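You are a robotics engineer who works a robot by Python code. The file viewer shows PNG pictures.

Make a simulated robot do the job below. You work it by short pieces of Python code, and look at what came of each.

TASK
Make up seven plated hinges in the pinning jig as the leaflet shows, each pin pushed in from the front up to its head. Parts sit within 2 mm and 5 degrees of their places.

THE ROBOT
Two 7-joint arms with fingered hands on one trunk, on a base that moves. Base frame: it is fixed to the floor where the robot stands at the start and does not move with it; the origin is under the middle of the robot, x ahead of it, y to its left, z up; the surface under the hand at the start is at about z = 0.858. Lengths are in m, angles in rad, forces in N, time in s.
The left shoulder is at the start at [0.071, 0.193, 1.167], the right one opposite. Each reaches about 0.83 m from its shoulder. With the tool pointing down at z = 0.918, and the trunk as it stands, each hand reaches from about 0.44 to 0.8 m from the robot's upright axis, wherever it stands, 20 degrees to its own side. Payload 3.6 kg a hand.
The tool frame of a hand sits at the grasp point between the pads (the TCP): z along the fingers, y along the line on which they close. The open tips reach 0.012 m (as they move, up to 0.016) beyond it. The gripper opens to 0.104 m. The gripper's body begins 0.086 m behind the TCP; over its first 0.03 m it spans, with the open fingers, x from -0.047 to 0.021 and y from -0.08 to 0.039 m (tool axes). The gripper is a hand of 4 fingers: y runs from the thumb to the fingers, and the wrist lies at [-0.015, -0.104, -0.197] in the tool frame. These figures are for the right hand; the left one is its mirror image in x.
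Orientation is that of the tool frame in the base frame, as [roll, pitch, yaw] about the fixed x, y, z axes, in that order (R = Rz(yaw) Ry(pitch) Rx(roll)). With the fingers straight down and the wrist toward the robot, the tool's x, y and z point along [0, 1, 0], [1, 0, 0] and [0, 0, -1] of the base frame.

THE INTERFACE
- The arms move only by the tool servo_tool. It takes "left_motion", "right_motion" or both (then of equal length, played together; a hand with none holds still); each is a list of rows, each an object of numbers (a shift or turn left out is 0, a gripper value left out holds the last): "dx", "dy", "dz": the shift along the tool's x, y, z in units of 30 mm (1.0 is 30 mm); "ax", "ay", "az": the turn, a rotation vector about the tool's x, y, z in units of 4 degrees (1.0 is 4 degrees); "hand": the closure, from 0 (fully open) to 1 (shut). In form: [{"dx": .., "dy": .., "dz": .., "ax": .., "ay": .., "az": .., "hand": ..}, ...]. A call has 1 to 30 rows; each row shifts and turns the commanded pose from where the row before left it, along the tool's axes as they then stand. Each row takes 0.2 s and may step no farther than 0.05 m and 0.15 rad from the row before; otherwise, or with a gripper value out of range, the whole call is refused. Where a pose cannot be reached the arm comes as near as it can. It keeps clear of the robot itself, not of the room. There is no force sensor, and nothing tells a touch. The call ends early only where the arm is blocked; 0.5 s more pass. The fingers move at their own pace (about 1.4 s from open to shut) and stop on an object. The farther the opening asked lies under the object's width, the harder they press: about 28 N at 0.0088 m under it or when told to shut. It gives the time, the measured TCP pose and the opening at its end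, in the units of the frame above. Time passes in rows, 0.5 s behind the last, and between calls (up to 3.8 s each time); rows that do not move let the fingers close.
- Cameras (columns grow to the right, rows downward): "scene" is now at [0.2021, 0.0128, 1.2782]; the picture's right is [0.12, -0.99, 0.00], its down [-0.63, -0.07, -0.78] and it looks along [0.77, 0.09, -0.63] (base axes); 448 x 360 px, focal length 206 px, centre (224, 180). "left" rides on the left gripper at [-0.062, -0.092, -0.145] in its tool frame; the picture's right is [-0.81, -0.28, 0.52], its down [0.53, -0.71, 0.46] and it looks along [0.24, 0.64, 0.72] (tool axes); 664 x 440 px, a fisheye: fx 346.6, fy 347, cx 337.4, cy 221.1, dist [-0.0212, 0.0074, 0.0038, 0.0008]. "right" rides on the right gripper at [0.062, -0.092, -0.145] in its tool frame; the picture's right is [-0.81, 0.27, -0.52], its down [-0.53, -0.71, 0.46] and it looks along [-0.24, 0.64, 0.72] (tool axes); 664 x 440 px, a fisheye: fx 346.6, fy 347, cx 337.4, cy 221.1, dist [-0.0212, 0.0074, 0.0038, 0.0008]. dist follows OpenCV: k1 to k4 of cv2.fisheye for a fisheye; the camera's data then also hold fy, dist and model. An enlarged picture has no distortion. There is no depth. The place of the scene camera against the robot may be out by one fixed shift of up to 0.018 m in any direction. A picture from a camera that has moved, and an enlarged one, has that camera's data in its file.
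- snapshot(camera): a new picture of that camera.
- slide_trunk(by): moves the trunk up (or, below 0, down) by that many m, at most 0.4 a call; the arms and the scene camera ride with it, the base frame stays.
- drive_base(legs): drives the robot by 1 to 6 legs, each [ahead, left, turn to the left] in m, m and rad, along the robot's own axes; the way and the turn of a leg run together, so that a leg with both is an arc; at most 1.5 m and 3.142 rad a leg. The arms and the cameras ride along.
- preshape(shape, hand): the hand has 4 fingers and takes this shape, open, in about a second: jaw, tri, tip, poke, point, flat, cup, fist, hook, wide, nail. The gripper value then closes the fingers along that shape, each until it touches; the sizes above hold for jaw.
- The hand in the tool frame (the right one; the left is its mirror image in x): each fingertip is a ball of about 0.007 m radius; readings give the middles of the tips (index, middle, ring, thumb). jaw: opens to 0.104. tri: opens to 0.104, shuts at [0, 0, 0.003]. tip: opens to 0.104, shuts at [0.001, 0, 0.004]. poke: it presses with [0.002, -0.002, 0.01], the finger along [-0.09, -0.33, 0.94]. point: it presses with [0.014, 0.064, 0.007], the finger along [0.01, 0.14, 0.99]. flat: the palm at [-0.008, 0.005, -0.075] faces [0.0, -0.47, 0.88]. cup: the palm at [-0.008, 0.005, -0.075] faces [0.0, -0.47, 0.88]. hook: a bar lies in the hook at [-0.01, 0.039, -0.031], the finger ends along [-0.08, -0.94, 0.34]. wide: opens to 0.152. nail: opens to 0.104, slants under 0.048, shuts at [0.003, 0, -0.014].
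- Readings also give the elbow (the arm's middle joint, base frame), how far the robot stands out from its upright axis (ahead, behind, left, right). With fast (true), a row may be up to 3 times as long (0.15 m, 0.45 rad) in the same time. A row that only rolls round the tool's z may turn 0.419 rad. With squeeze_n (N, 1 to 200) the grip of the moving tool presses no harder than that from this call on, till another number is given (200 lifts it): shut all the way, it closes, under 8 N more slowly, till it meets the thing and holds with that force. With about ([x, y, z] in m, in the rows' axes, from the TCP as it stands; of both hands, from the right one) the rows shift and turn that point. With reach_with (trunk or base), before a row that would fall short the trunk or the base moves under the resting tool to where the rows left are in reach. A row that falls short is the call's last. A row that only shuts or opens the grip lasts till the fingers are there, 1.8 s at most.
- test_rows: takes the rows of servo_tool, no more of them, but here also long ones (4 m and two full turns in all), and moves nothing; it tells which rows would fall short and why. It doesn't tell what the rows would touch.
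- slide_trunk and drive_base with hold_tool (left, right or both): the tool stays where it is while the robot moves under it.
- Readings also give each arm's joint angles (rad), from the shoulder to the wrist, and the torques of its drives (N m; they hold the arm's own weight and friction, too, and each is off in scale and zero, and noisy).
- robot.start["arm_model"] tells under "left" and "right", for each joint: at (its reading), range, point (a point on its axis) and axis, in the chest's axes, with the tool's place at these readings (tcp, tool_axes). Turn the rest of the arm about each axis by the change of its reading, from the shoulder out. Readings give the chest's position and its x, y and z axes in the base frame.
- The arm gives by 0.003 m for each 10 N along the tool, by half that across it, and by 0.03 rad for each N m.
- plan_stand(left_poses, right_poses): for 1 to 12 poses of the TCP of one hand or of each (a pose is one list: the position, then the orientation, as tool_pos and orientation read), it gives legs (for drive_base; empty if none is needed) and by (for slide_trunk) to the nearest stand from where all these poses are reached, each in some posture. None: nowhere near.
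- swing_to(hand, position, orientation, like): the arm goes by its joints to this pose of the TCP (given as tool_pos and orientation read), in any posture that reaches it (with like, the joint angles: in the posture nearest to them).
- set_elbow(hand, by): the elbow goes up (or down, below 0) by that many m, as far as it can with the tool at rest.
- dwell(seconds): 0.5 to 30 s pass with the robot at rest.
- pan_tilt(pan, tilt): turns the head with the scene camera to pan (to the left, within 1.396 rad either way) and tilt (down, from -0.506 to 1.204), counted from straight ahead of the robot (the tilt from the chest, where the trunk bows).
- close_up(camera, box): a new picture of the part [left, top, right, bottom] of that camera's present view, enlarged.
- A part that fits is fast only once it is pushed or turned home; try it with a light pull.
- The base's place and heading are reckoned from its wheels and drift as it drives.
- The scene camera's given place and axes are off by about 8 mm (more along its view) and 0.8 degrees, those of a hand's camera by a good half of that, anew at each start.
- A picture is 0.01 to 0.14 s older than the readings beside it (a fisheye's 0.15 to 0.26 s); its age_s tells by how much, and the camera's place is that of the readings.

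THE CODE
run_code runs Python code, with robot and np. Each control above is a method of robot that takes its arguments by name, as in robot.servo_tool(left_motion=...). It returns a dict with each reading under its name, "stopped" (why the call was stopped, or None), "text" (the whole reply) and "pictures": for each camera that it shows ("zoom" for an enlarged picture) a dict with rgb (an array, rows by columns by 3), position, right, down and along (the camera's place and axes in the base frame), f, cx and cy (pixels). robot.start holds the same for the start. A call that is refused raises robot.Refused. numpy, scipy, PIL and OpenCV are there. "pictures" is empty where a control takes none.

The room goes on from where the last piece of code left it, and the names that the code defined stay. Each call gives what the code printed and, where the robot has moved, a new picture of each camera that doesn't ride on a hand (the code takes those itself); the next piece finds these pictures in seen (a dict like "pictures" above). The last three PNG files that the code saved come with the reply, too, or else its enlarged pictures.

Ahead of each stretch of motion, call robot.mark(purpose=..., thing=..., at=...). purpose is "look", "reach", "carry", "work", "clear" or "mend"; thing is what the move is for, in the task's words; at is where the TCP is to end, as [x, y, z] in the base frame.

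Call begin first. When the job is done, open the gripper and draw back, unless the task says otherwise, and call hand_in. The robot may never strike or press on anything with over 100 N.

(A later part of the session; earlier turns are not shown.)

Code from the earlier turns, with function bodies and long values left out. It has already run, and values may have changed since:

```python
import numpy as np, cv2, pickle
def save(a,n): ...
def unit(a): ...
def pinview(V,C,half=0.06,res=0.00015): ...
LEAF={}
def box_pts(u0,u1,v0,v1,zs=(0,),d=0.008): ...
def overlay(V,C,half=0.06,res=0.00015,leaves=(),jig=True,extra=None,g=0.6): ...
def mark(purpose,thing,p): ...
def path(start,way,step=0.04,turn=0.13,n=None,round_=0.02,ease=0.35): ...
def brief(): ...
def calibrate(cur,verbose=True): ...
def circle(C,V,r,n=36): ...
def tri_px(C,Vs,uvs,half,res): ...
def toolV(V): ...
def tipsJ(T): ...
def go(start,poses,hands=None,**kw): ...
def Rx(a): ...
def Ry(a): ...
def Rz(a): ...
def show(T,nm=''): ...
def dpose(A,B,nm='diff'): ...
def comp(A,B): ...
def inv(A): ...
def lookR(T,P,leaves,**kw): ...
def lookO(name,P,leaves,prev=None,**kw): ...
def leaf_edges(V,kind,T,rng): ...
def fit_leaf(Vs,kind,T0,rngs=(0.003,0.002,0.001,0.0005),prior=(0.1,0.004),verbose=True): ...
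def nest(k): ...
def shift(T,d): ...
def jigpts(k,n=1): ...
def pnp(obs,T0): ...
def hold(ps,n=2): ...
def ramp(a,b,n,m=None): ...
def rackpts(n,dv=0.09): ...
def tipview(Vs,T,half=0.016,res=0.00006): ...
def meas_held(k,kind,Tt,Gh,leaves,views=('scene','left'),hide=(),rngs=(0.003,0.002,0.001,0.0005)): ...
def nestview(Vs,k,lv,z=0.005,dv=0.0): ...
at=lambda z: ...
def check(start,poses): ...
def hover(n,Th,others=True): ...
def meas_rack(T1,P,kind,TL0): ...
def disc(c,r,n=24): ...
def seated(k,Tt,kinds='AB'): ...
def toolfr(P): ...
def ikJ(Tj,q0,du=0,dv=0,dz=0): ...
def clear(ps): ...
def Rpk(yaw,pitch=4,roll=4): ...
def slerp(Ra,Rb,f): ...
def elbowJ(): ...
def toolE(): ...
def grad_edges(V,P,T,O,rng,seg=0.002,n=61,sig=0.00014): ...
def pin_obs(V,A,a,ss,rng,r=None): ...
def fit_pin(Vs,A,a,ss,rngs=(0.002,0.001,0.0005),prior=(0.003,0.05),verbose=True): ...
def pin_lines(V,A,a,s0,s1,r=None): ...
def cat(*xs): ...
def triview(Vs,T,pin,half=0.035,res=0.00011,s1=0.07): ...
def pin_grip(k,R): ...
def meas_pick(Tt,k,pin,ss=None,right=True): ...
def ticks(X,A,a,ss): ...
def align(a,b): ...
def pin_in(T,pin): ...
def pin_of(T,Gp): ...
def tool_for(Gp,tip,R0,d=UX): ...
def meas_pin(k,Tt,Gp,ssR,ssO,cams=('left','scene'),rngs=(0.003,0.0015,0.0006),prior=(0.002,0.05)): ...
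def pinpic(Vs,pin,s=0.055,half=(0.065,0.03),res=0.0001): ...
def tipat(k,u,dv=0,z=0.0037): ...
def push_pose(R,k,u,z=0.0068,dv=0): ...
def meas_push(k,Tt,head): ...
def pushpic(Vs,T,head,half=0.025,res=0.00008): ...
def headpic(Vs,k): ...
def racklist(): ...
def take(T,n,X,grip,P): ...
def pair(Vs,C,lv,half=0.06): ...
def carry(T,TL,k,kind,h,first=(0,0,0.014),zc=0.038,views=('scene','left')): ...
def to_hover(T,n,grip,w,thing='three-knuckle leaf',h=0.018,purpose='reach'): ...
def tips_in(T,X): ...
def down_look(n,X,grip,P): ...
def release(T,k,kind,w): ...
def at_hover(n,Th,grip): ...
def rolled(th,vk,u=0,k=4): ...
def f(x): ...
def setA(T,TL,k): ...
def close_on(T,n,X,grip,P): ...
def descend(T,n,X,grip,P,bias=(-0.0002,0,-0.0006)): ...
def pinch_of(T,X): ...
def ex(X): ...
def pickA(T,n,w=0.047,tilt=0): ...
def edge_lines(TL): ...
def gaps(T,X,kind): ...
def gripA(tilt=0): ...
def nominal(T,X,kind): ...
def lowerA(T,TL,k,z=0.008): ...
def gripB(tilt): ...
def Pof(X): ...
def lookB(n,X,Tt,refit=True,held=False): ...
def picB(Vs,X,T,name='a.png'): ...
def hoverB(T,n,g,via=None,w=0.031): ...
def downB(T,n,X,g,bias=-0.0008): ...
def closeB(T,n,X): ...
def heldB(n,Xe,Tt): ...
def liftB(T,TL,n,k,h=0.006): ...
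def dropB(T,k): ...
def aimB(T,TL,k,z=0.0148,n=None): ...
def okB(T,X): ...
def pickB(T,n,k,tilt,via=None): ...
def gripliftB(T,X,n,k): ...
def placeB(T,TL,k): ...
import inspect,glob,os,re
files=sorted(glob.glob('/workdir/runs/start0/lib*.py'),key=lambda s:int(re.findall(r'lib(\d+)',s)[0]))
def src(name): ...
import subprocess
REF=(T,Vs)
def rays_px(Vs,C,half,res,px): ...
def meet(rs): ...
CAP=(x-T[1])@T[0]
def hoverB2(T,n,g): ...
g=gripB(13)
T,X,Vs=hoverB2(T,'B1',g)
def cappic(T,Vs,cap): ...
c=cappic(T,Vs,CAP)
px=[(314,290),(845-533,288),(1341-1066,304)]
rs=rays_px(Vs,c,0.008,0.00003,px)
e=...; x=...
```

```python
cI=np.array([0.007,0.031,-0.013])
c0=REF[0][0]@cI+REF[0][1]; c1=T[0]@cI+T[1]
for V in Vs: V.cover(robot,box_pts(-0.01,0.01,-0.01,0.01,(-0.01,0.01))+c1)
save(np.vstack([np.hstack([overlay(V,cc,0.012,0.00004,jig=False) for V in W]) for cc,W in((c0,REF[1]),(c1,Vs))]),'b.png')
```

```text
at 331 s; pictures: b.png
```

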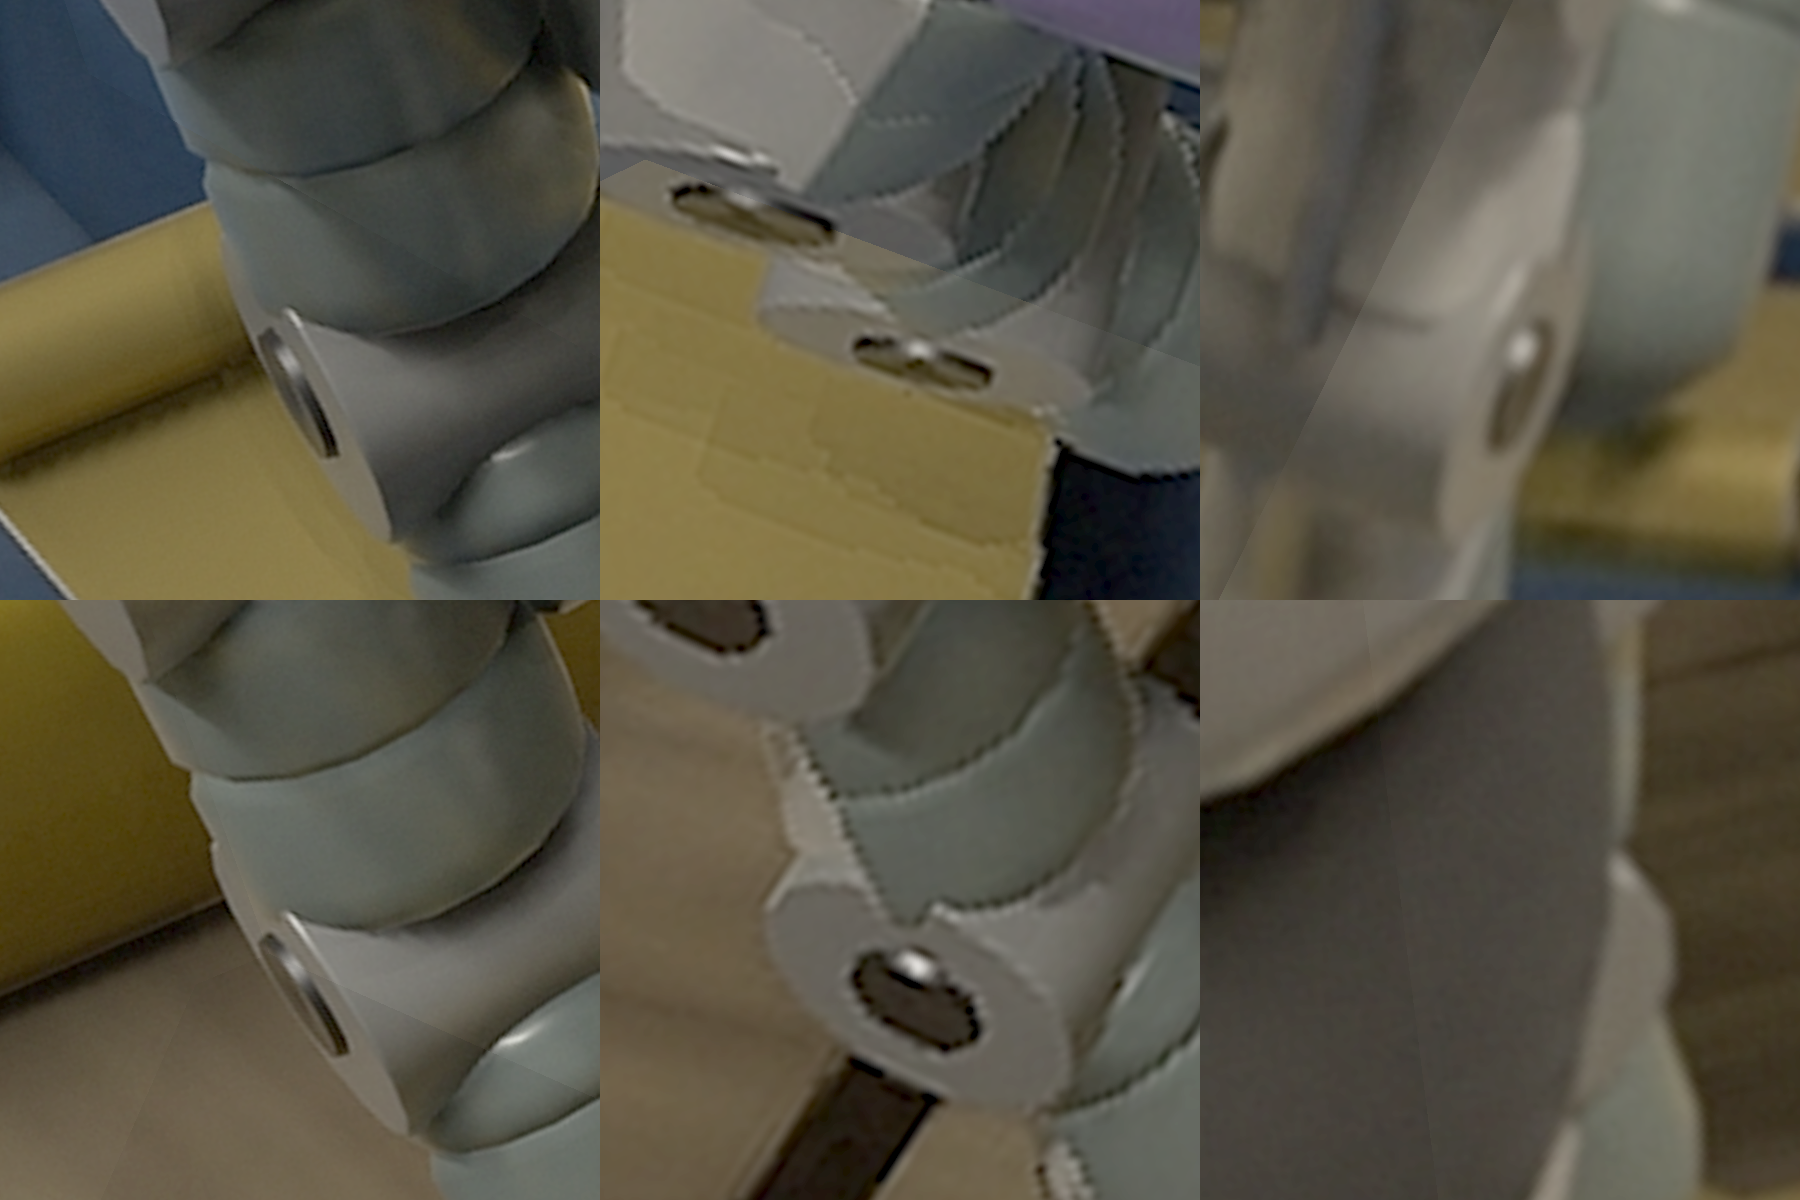

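```python
r0=rays_px(REF[1],c0,0.012,0.00004,[(298,392),(922-600,364),(1520-1200,387)])
for sel in ([0,1,2],[0,1],[1,2],[0,2]):
    x,e=meet([r0[i] for i in sel]); print('ref',sel,((x-REF[0][1])@REF[0][0]*1000).round(2),e)
r1=rays_px(Vs,c1,0.012,0.00004,[(303,994-600),(917-600,1000-600),None])
x,e=meet(r1); print('now',((x-T[1])@T[0]*1000).round(2),e,np.degrees(np.arccos(r1[0][1]@r1[1][1])))
```

```text
ref [0, 1, 2] [ 8.2  29.94 -9.17] [np.float64(0.06), np.float64(0.09), np.float64(0.06)]
ref [0, 1] [ 8.28 29.88 -9.31] [np.float64(0.05), np.float64(0.05)]
ref [1, 2] [ 8.2  29.9  -9.12] [np.float64(0.07), np.float64(0.07)]
ref [0, 2] [ 8.16 30.01 -9.18] [np.float64(0.0), np.float64(0.0)]
now [ 8.41 29.94 -9.07] [np.float64(0.14), np.float64(0.14)] 25.111213543225148
at 331 s; pictures: none, as the robot has not moved
```

```python
CAPI=np.array([0.0082,0.02994,-0.00917])
T,X,Vs=downB(T,'B1',X,g,bias=0.0002); picB(Vs,X,T); c=cappic(T,Vs,CAPI)
```

```text
t 332.7 tcpJ [281.7 279.5 -11.1] rpy [178.4  13.  178.4] w 0.0286 q [1.806, -0.072, -1.388, 0.689, 1.681, -0.911, -1.044]
 tips [[0.0, 0.0212, 0.0039], [-0.0079, -0.004, -0.0482], [-0.0252, -0.007, -0.0568], [-0.0002, -0.0229, 0.0027]]
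Traceback (most recent call last):
  File "code184", line 2, in <module>
    T,X,Vs=downB(T,'B1',X,g,bias=0.0002); picB(Vs,X,T); c=cappic(T,Vs,CAPI)
           ~~~~~^^^^^^^^^^^^^^^^^^^^^^^^
  File "code15", line 9, in jig_filter
    return sel(S,~back|(P[:,2]<0.0005)&(P[:,0]<0.052))
TypeError: 'list' object is not callable
at 333 s; pictures: scene, 4386_zoom.png, 4387_zoom.png, 4388_zoom.png
```

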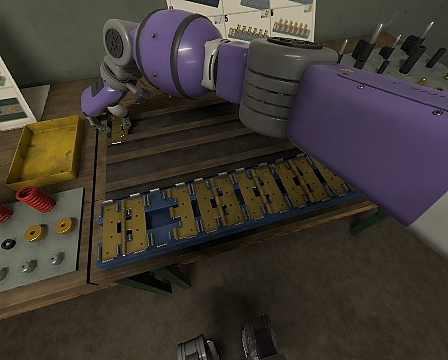

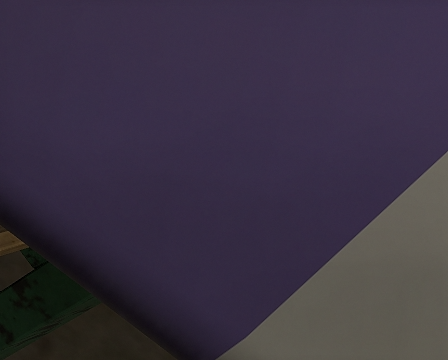

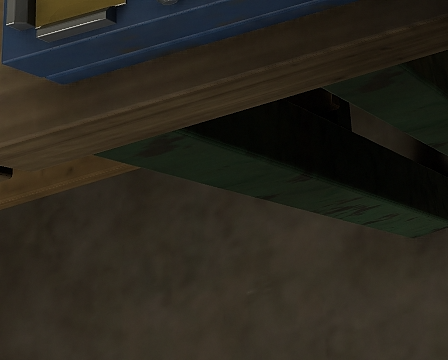

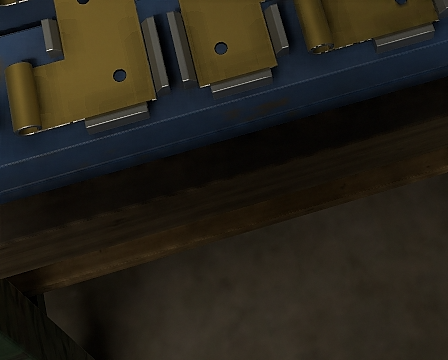

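```python
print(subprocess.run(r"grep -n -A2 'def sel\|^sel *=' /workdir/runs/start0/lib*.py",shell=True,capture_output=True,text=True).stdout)
names=set()
for f in files: names|=set(re.findall(r'^def (\w+)',open(f).read(),flags=re.M))|set(re.findall(r'^(\w+) *= *lambda',open(f).read(),flags=re.M))
print([n for n in names if not callable(globals().get(n))])
# globals called by any function in the namespace
import types,dis
bad=set()
def walk(co):
    yield co
    for k_ in co.co_consts:
        if isinstance(k_,types.CodeType): yield from walk(k_)
mine={'files','src','n','X0','P','S','V','Te','c','ws','res','T1','g','ps','Tg','XA','XB','tp','REF','x','e','px','rs','r0','r1','c0','c1','cI','meet','rays_px','sel','CAP','CAPI','i','f','names'}
for nm,fn in list(globals().items()):
    if isinstance(fn,types.FunctionType) and fn.__globals__ is globals():
        for co in walk(fn.__code__):
            for ins in dis.get_instructions(co):
                if ins.opname=='LOAD_GLOBAL' and ins.argval in mine: bad.add((nm,ins.argval))
print(sorted(bad))
```

```text
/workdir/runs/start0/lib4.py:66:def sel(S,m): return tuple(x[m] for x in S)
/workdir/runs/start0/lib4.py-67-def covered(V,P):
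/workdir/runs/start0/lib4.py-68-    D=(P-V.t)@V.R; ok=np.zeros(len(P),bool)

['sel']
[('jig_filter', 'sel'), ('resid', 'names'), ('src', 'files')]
at 333 s; pictures: none, as the robot has not moved
```

```python
def sel(S,m): return tuple(x[m] for x in S)
Tg=comp(X,g)
T,X,Vs=lookB('B1',X,Tg); picB(Vs,X,T); c=cappic(T,Vs,CAPI)
```

```text
leaf [('scene', 109, 81), ('left', 84, 61)] med 0.095 sd [0.18 0.07 0.07] [0.09 0.04 0.05]
right n 89 in 86 med 0.043 rot [ 0.4 -0.1  0.6] shift [ 0.63 -0.73 -0.23] sd [0.3 0.3 0.4]
tool err [ 0.59 -0.63 -0.19] [ 0.01 -0.04 -0.24]
vs reading [-1.04  0.22  0.33] [ 0.02 -0.    0.03]
pinch [ 0.78 24.68  0.02] nominal [0.11 0.08] gaps [1.8 4.2]
(533, 533, 3)
at 333 s; pictures: a.png, b.png
```

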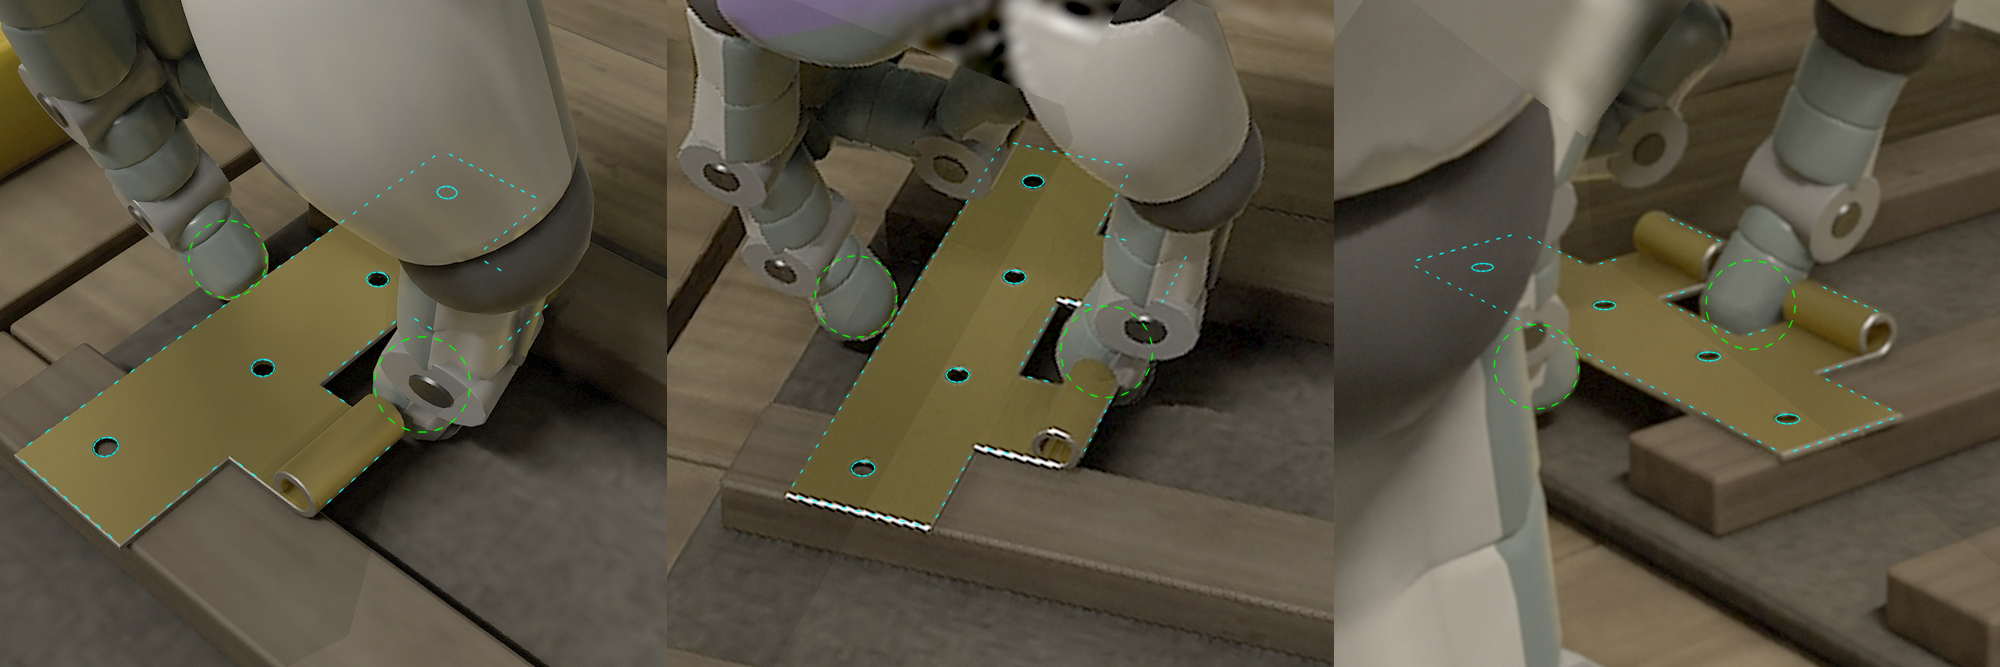

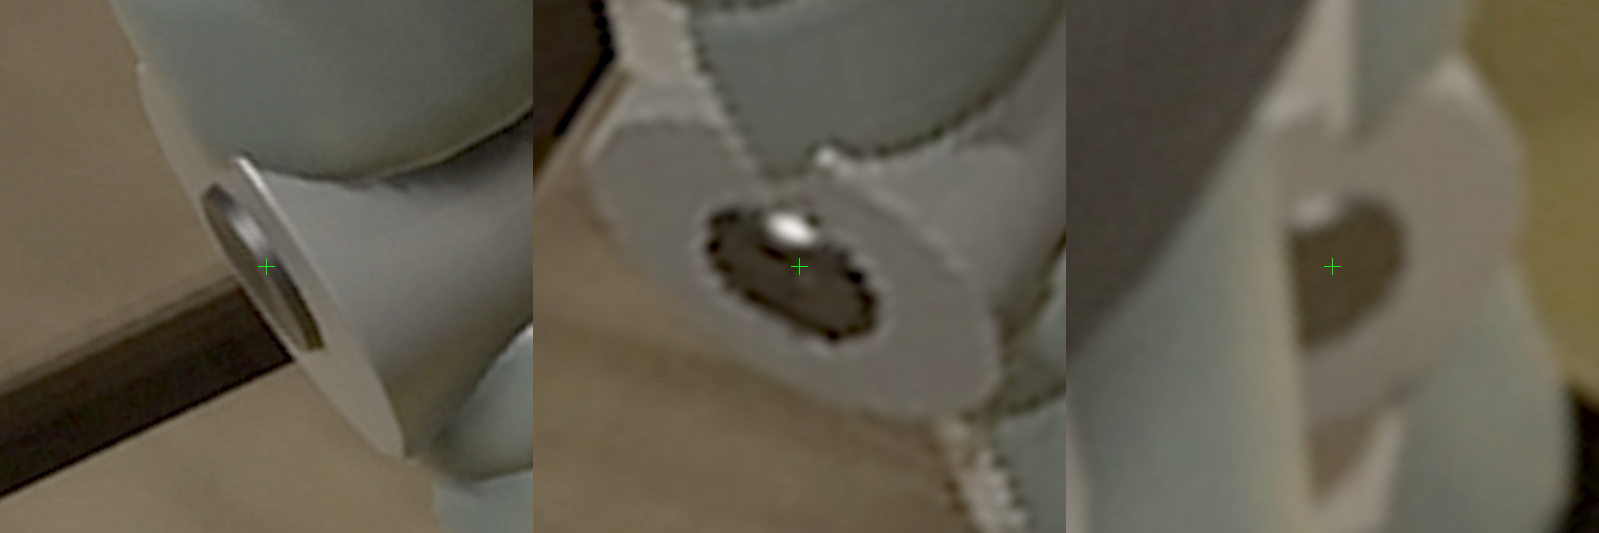

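```python
Tg=shift(comp(X,g),[0,0,0.00015])
ps=hold([shift(Tg,[0,0,0.0035]),shift(Tg,[0,0,0.0048]),Tg],4)
go(T,ps); brief()
T,X,Vs=lookB('B1',X,Tg); picB(Vs,X,T); c=cappic(T,Vs,CAPI)
```

```text
t 334.2 tcpJ [280.9 280.8 -11. ] rpy [178.4  13.  179. ] w 0.0287 q [1.806, -0.077, -1.382, 0.682, 1.682, -0.916, -1.056]
 tips [[0.0, 0.0212, 0.0039], [-0.0079, -0.004, -0.0482], [-0.0252, -0.007, -0.0568], [-0.0002, -0.0229, 0.0027]]
leaf [('scene', 107, 92), ('left', 80, 60)] med 0.083 sd [0.18 0.07 0.08] [0.09 0.04 0.05]
right n 91 in 88 med 0.045 rot [0.2 0.  0.4] shift [ 0.1   0.59 -0.54] sd [0.3 0.3 0.4]
tool err [ 0.06  0.66 -0.51] [0.   0.02 0.26]
vs reading [-0.9   0.04  0.05] [0.01 0.   0.02]
pinch [ 0.08 25.85 -0.16] nominal [-0.08 -0.09] gaps [3.  3.1]
(533, 533, 3)
at 334 s; pictures: scene, a.png, b.png
```

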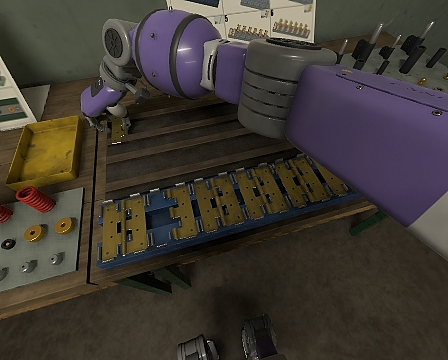

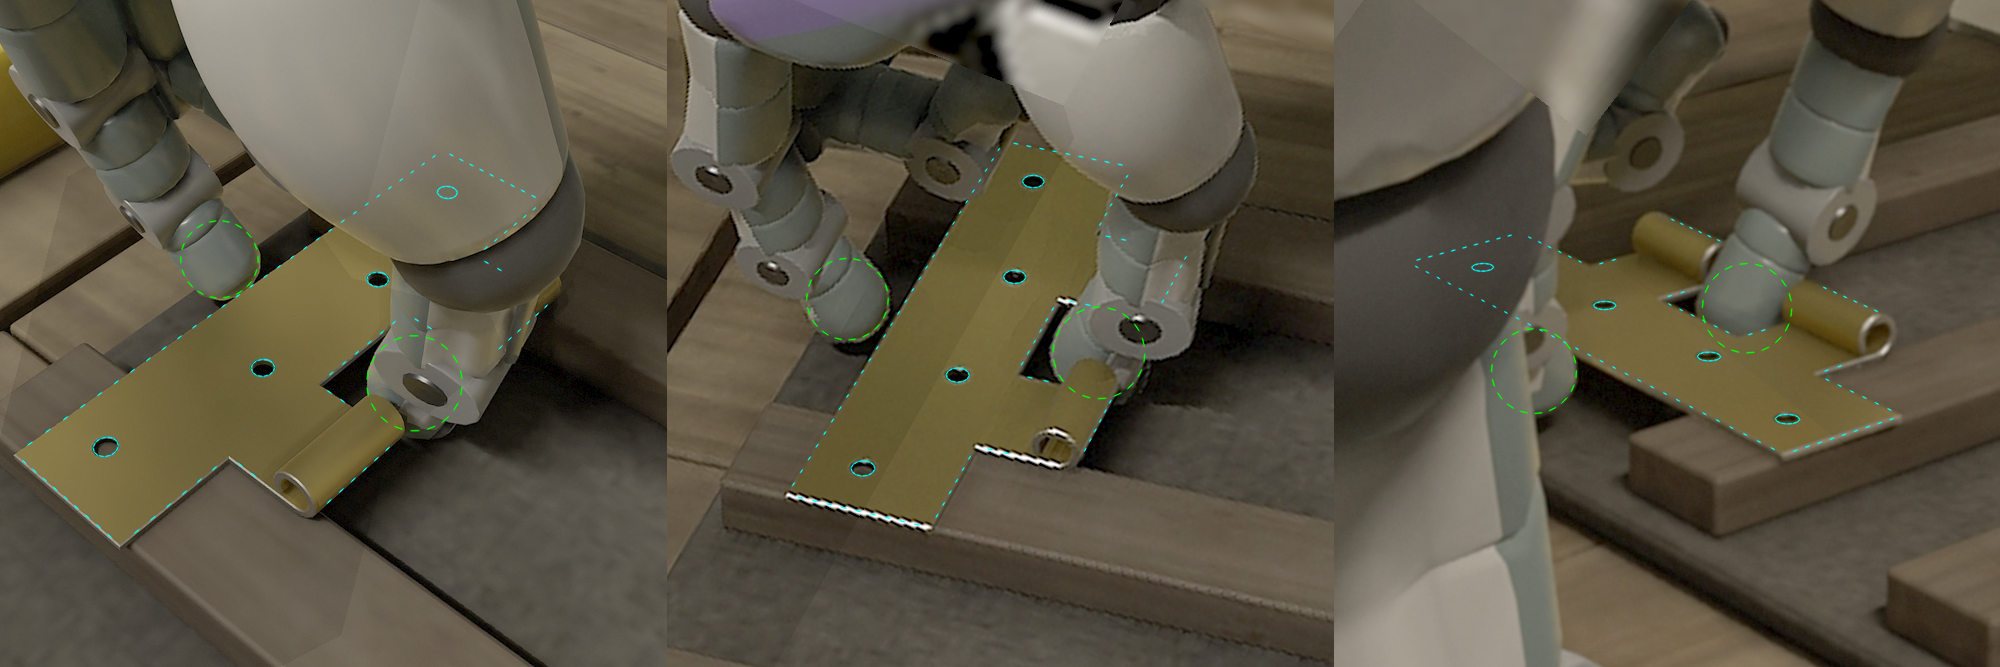

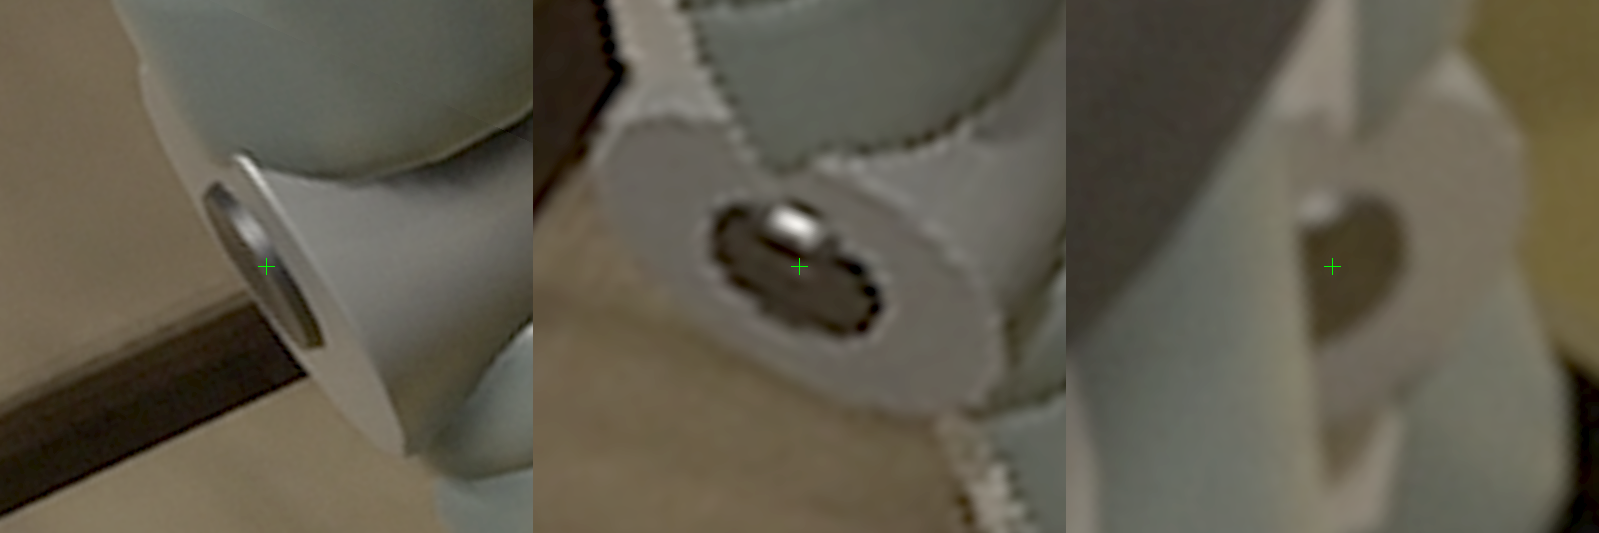

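```python
Tg=shift(T,[0,-0.0002,0.00062])
ps=hold([shift(Tg,[0,0,0.0035]),shift(Tg,[0,0,0.0048]),Tg],4)
go(T,ps); brief()
T,X,Vs=lookB('B1',X,Tg); picB(Vs,X,T); c=cappic(T,Vs,CAPI)
```

```text
t 335.7 tcpJ [281.  280.6 -10.5] rpy [178.4  13.  179. ] w 0.0287 q [1.82, -0.075, -1.429, 0.679, 1.735, -0.897, -1.063]
 tips [[0.0, 0.0212, 0.0039], [-0.0079, -0.004, -0.0482], [-0.0252, -0.007, -0.0568], [-0.0002, -0.0229, 0.0027]]
leaf [('scene', 109, 91), ('left', 80, 62)] med 0.093 sd [0.18 0.07 0.08] [0.09 0.04 0.05]
right n 90 in 87 med 0.044 rot [0.4 0.2 0.2] shift [ 0.04 -0.09 -0.05] sd [0.3 0.3 0.4]
tool err [ 0.   -0.02 -0.04] [ 0.01  0.01 -0.01]
vs reading [-0.94  0.02  0.14] [0.02 0.01 0.01]
pinch [ 0.09 25.62  0.42] nominal [0.51 0.49] gaps [2.7 3.3]
(533, 533, 3)
at 336 s; pictures: scene, a.png, b.png
```

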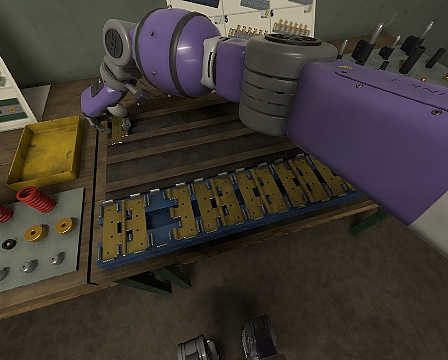

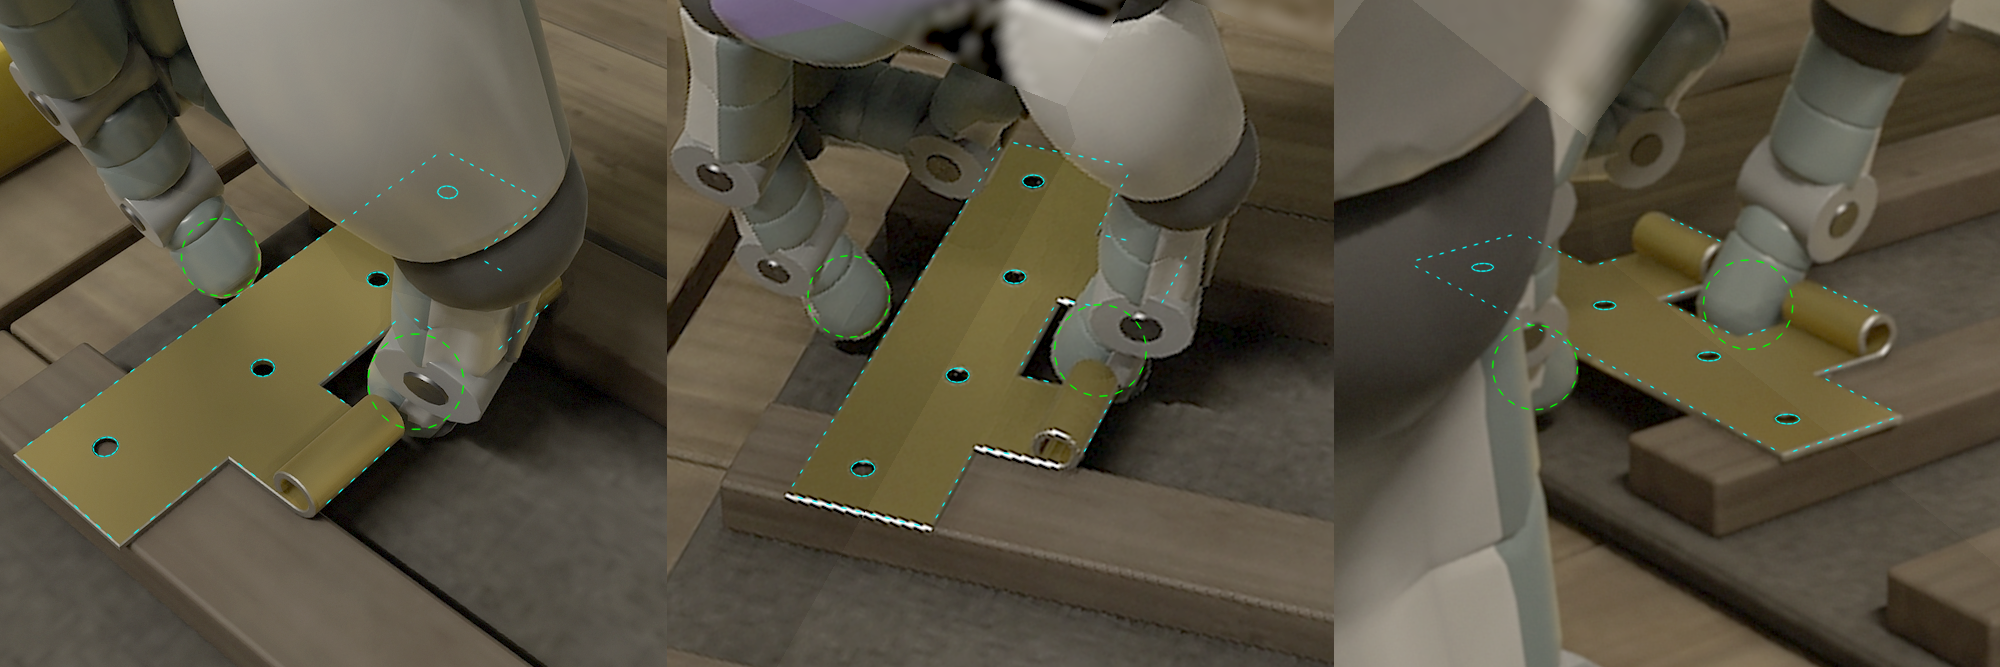

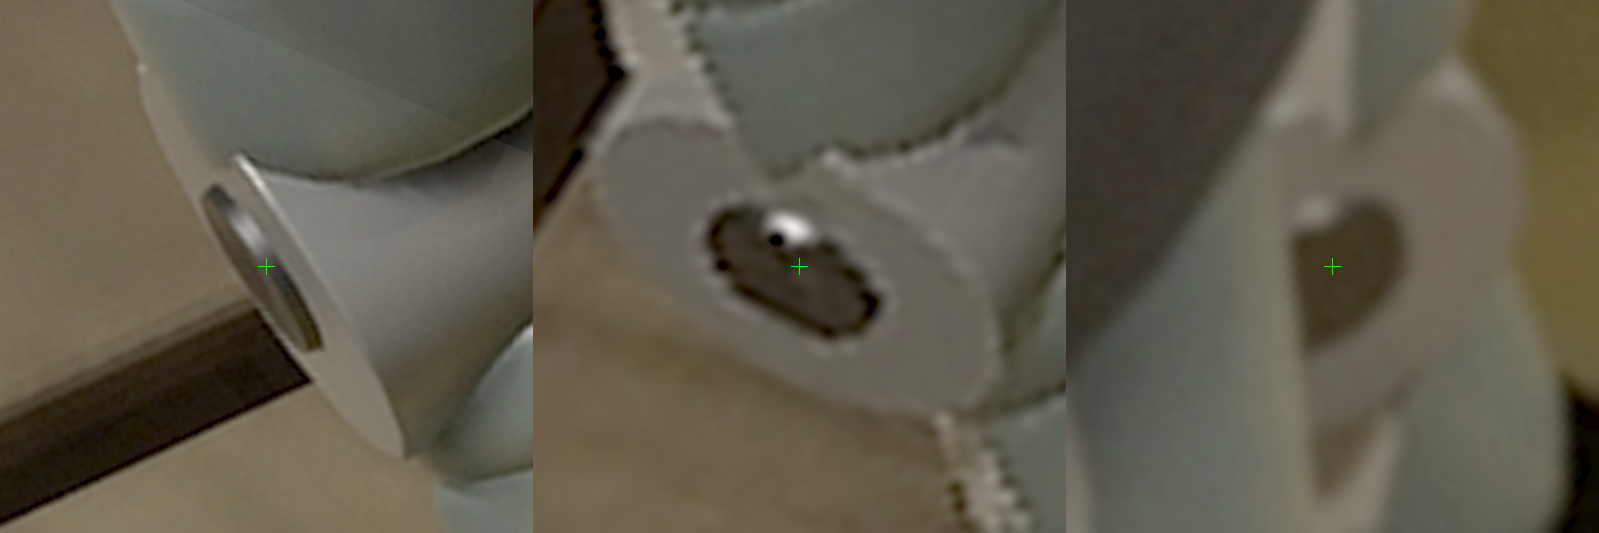

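```python
T,TL,Vs,ok=gripliftB(T,X,'B1',2); print(ok)
```

```text
t 337.5 tcpJ [281.  280.5 -10.5] rpy [178.4  13.  179. ] w 0.0181 q [1.82, -0.075, -1.429, 0.679, 1.735, -0.897, -1.063]
 tips [[0.0002, 0.0162, 0.0035], [-0.0077, -0.0038, -0.056], [-0.0256, -0.0057, -0.0631], [-0.0005, -0.019, 0.0025]]
leaf [('scene', 102, 85), ('left', 77, 55)] med 0.092 sd [0.17 0.08 0.08] [0.1  0.04 0.06]
leaf vs expected [ 0.34 -0.54 -0.02] [-0.08  0.24  0.32]
right n 78 in 74 med 0.039 rot [ 0.1  0.7 -0.7] shift [ 0.13 -0.04  0.02] sd [0.31 0.3  0.4 ]
leaf [('right', 78, 76), ('scene', 101, 81), ('left', 78, 57)] med 0.073 sd [0.14 0.07 0.07] [0.06 0.03 0.05]
tool err [ 0.11 -0.09 -0.03] [-0.01  0.03 -0.05]
slip [ 0.27 -0.45  0.01] [-0.07  0.18  0.38]
pinch [-0.01 26.06  0.45] nominal [0.56 0.49]
t 338.6 tcpJ [281.5 280.9  -4.8] rpy [178.4  13.  179. ] w 0.0181 q [1.827, -0.07, -1.428, 0.691, 1.731, -0.904, -1.051]
 tips [[0.0002, 0.0162, 0.0035], [-0.0073, -0.0033, -0.0573], [-0.0249, -0.0048, -0.0631], [-0.0005, -0.019, 0.0025]]
leaf [('scene', 101, 68), ('left', 71, 50)] med 0.127 sd [0.19 0.08 0.08] [0.11 0.04 0.06]
leaf vs expected [ 0.19 -0.12 -0.58] [-0.38 -0.56 -0.14]
right n 79 in 76 med 0.043 rot [ 0.2  0.5 -0.5] shift [ 0.41 -0.15 -0.54] sd [0.31 0.3  0.4 ]
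leaf [('right', 79, 76), ('scene', 101, 68), ('left', 71, 50)] med 0.084 sd [0.15 0.08 0.07] [0.06 0.04 0.05]
tool err [ 0.39 -0.18 -0.57] [ 0.   -0.01  0.01]
slip [-0.2   0.05  0.03] [-0.43 -0.58 -0.15]
pinch [ 0.13 26.02  0.6 ] nominal [0.84 0.51]
True
at 339 s; pictures: scene, a.png
```

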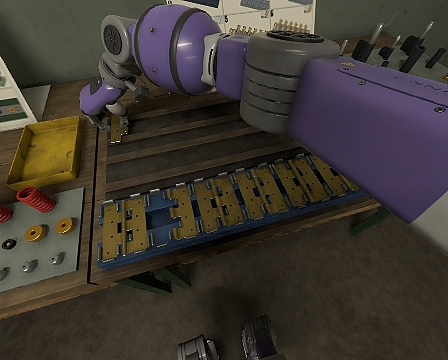

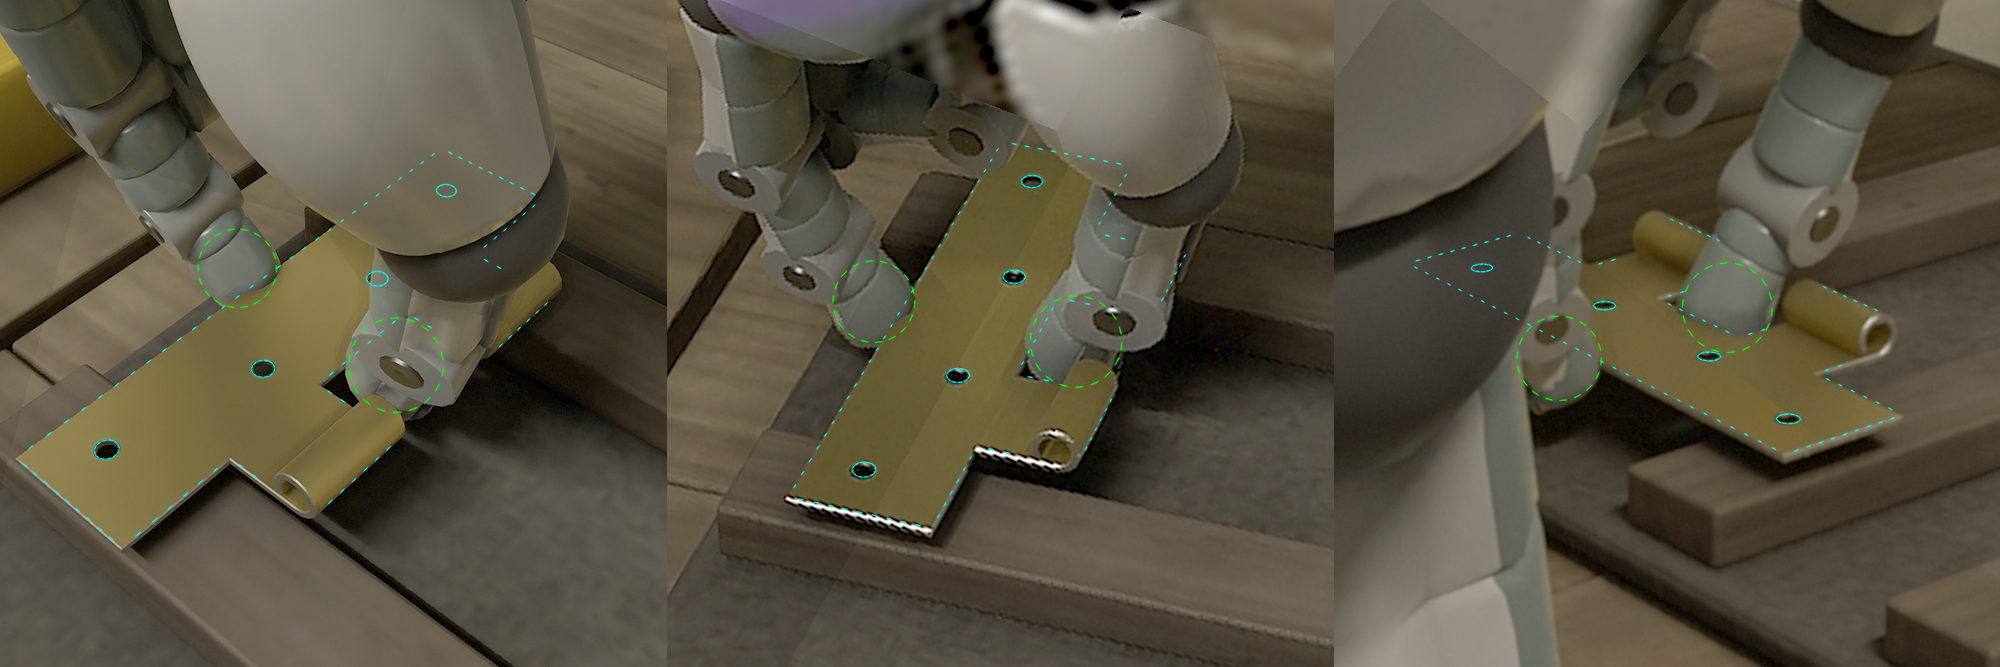

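```python
T,TL,Vs,ok=placeB(T,TL,2); print(ok)
```

```text
t 342.9 tcpJ [  0.7 200.5  27.5] rpy [177.9  12.5 179.6] w 0.0181 q [1.874, 0.579, -1.634, 2.307, 1.0, -0.92, 0.204]
 tips [[0.0002, 0.0162, 0.0035], [-0.0073, -0.0033, -0.0573], [-0.0259, -0.0047, -0.0644], [-0.0005, -0.019, 0.0025]]
right n 409 in 343 med 0.079 rot [-0.2  2.6  3. ] shift [ 1.15 -0.91  1.28] sd [0.2  0.13 0.22]
tool err [ 0.54 -0.66  1.01] [-0.01  0.15  0.17]
scene n 1739 in 1533 med 0.073 rot [0.7 1.7 0.4] shift [0.84 0.26 0.7 ] sd [0.17 0.06 0.1 ]
left n 577 in 444 med 0.101 rot [ 0.5 -0.8  0.7] shift [ 0.23  0.25 -0.16] sd [0.18 0.17 0.22]
leaf [('right', 64, 58), ('scene', 65, 65), ('left', 80, 59)] med 0.074 sd [0.19 0.06 0.09] [0.04 0.05 0.04]
slip [-0.04 -0.2   0.34] [ 0.21 -0.26 -0.33]
leaf vs nest [ 0.57 -0.85 21.35] [ 0.19 -0.11 -0.16]
nominal [0.34 0.14]
t 344.4 tcpJ [  1.5 202.3  21.1] rpy [177.9  12.5 179.6] w 0.0181 q [1.859, 0.574, -1.641, 2.302, 0.977, -0.916, 0.208]
 tips [[0.0002, 0.0162, 0.0035], [-0.0073, -0.0033, -0.0573], [-0.0259, -0.0047, -0.0644], [-0.0005, -0.019, 0.0025]]
right n 375 in 326 med 0.076 rot [ 4.3 -2.  -2.8] shift [-0.79  0.13 -0.68] sd [0.19 0.13 0.23]
tool err [-0.28  0.41 -0.1 ] [ 0.25 -0.11 -0.16]
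scene n 1731 in 1528 med 0.071 rot [0.7 1.9 0.3] shift [0.93 0.15 0.75] sd [0.17 0.06 0.09]
leaf [('right', 69, 66), ('scene', 66, 66)] med 0.060 sd [0.26 0.27 0.16] [0.08 0.09 0.17]
slip [ 0.03  0.16 -0.34] [-0.04 -0.04  0.04]
leaf vs nest [ 0.18  0.69 15.02] [ 0.21 -0.16 -0.12]
aim ok True
t 345.9 tcpJ [ -0.6 201.1  22. ] rpy [177.9  12.5 179.6] w 0.0276 q [1.861, 0.572, -1.639, 2.302, 0.979, -0.918, 0.208]
 tips [[0.0003, 0.0221, 0.0043], [-0.0075, -0.0031, -0.0549], [-0.0255, -0.0052, -0.0636], [0.0006, -0.0228, 0.0027]]
scene n 1627 in 1445 med 0.071 rot [0.8 2.  0.4] shift [0.91 0.18 0.8 ] sd [0.17 0.06 0.1 ]
left n 538 in 431 med 0.088 rot [ 0.4 -0.5  0.7] shift [ 0.31  0.26 -0.2 ] sd [0.18 0.17 0.23]
right n 273 in 227 med 0.078 rot [1.7 1.6 0.6] shift [0.23 0.15 0.14] sd [0.25 0.21 0.3 ]
leaf [('right', 120, 99), ('scene', 101, 101), ('left', 46, 30)] med 0.084 sd [0.27 0.08 0.05] [0.05 0.03 0.07]
A in nest [ 0.4  -0.12 -0.73] [-0.84  0.19 -0.06]
leaf [('right', 80, 75), ('scene', 69, 64), ('left', 53, 44)] med 0.070 sd [0.16 0.1  0.08] [0.05 0.04 0.05]
B in nest [-0.02 -0.19 -0.  ] [-0.61 -0.03  0.16]
seated False
False
at 346 s; pictures: scene, b.png, a.png
```

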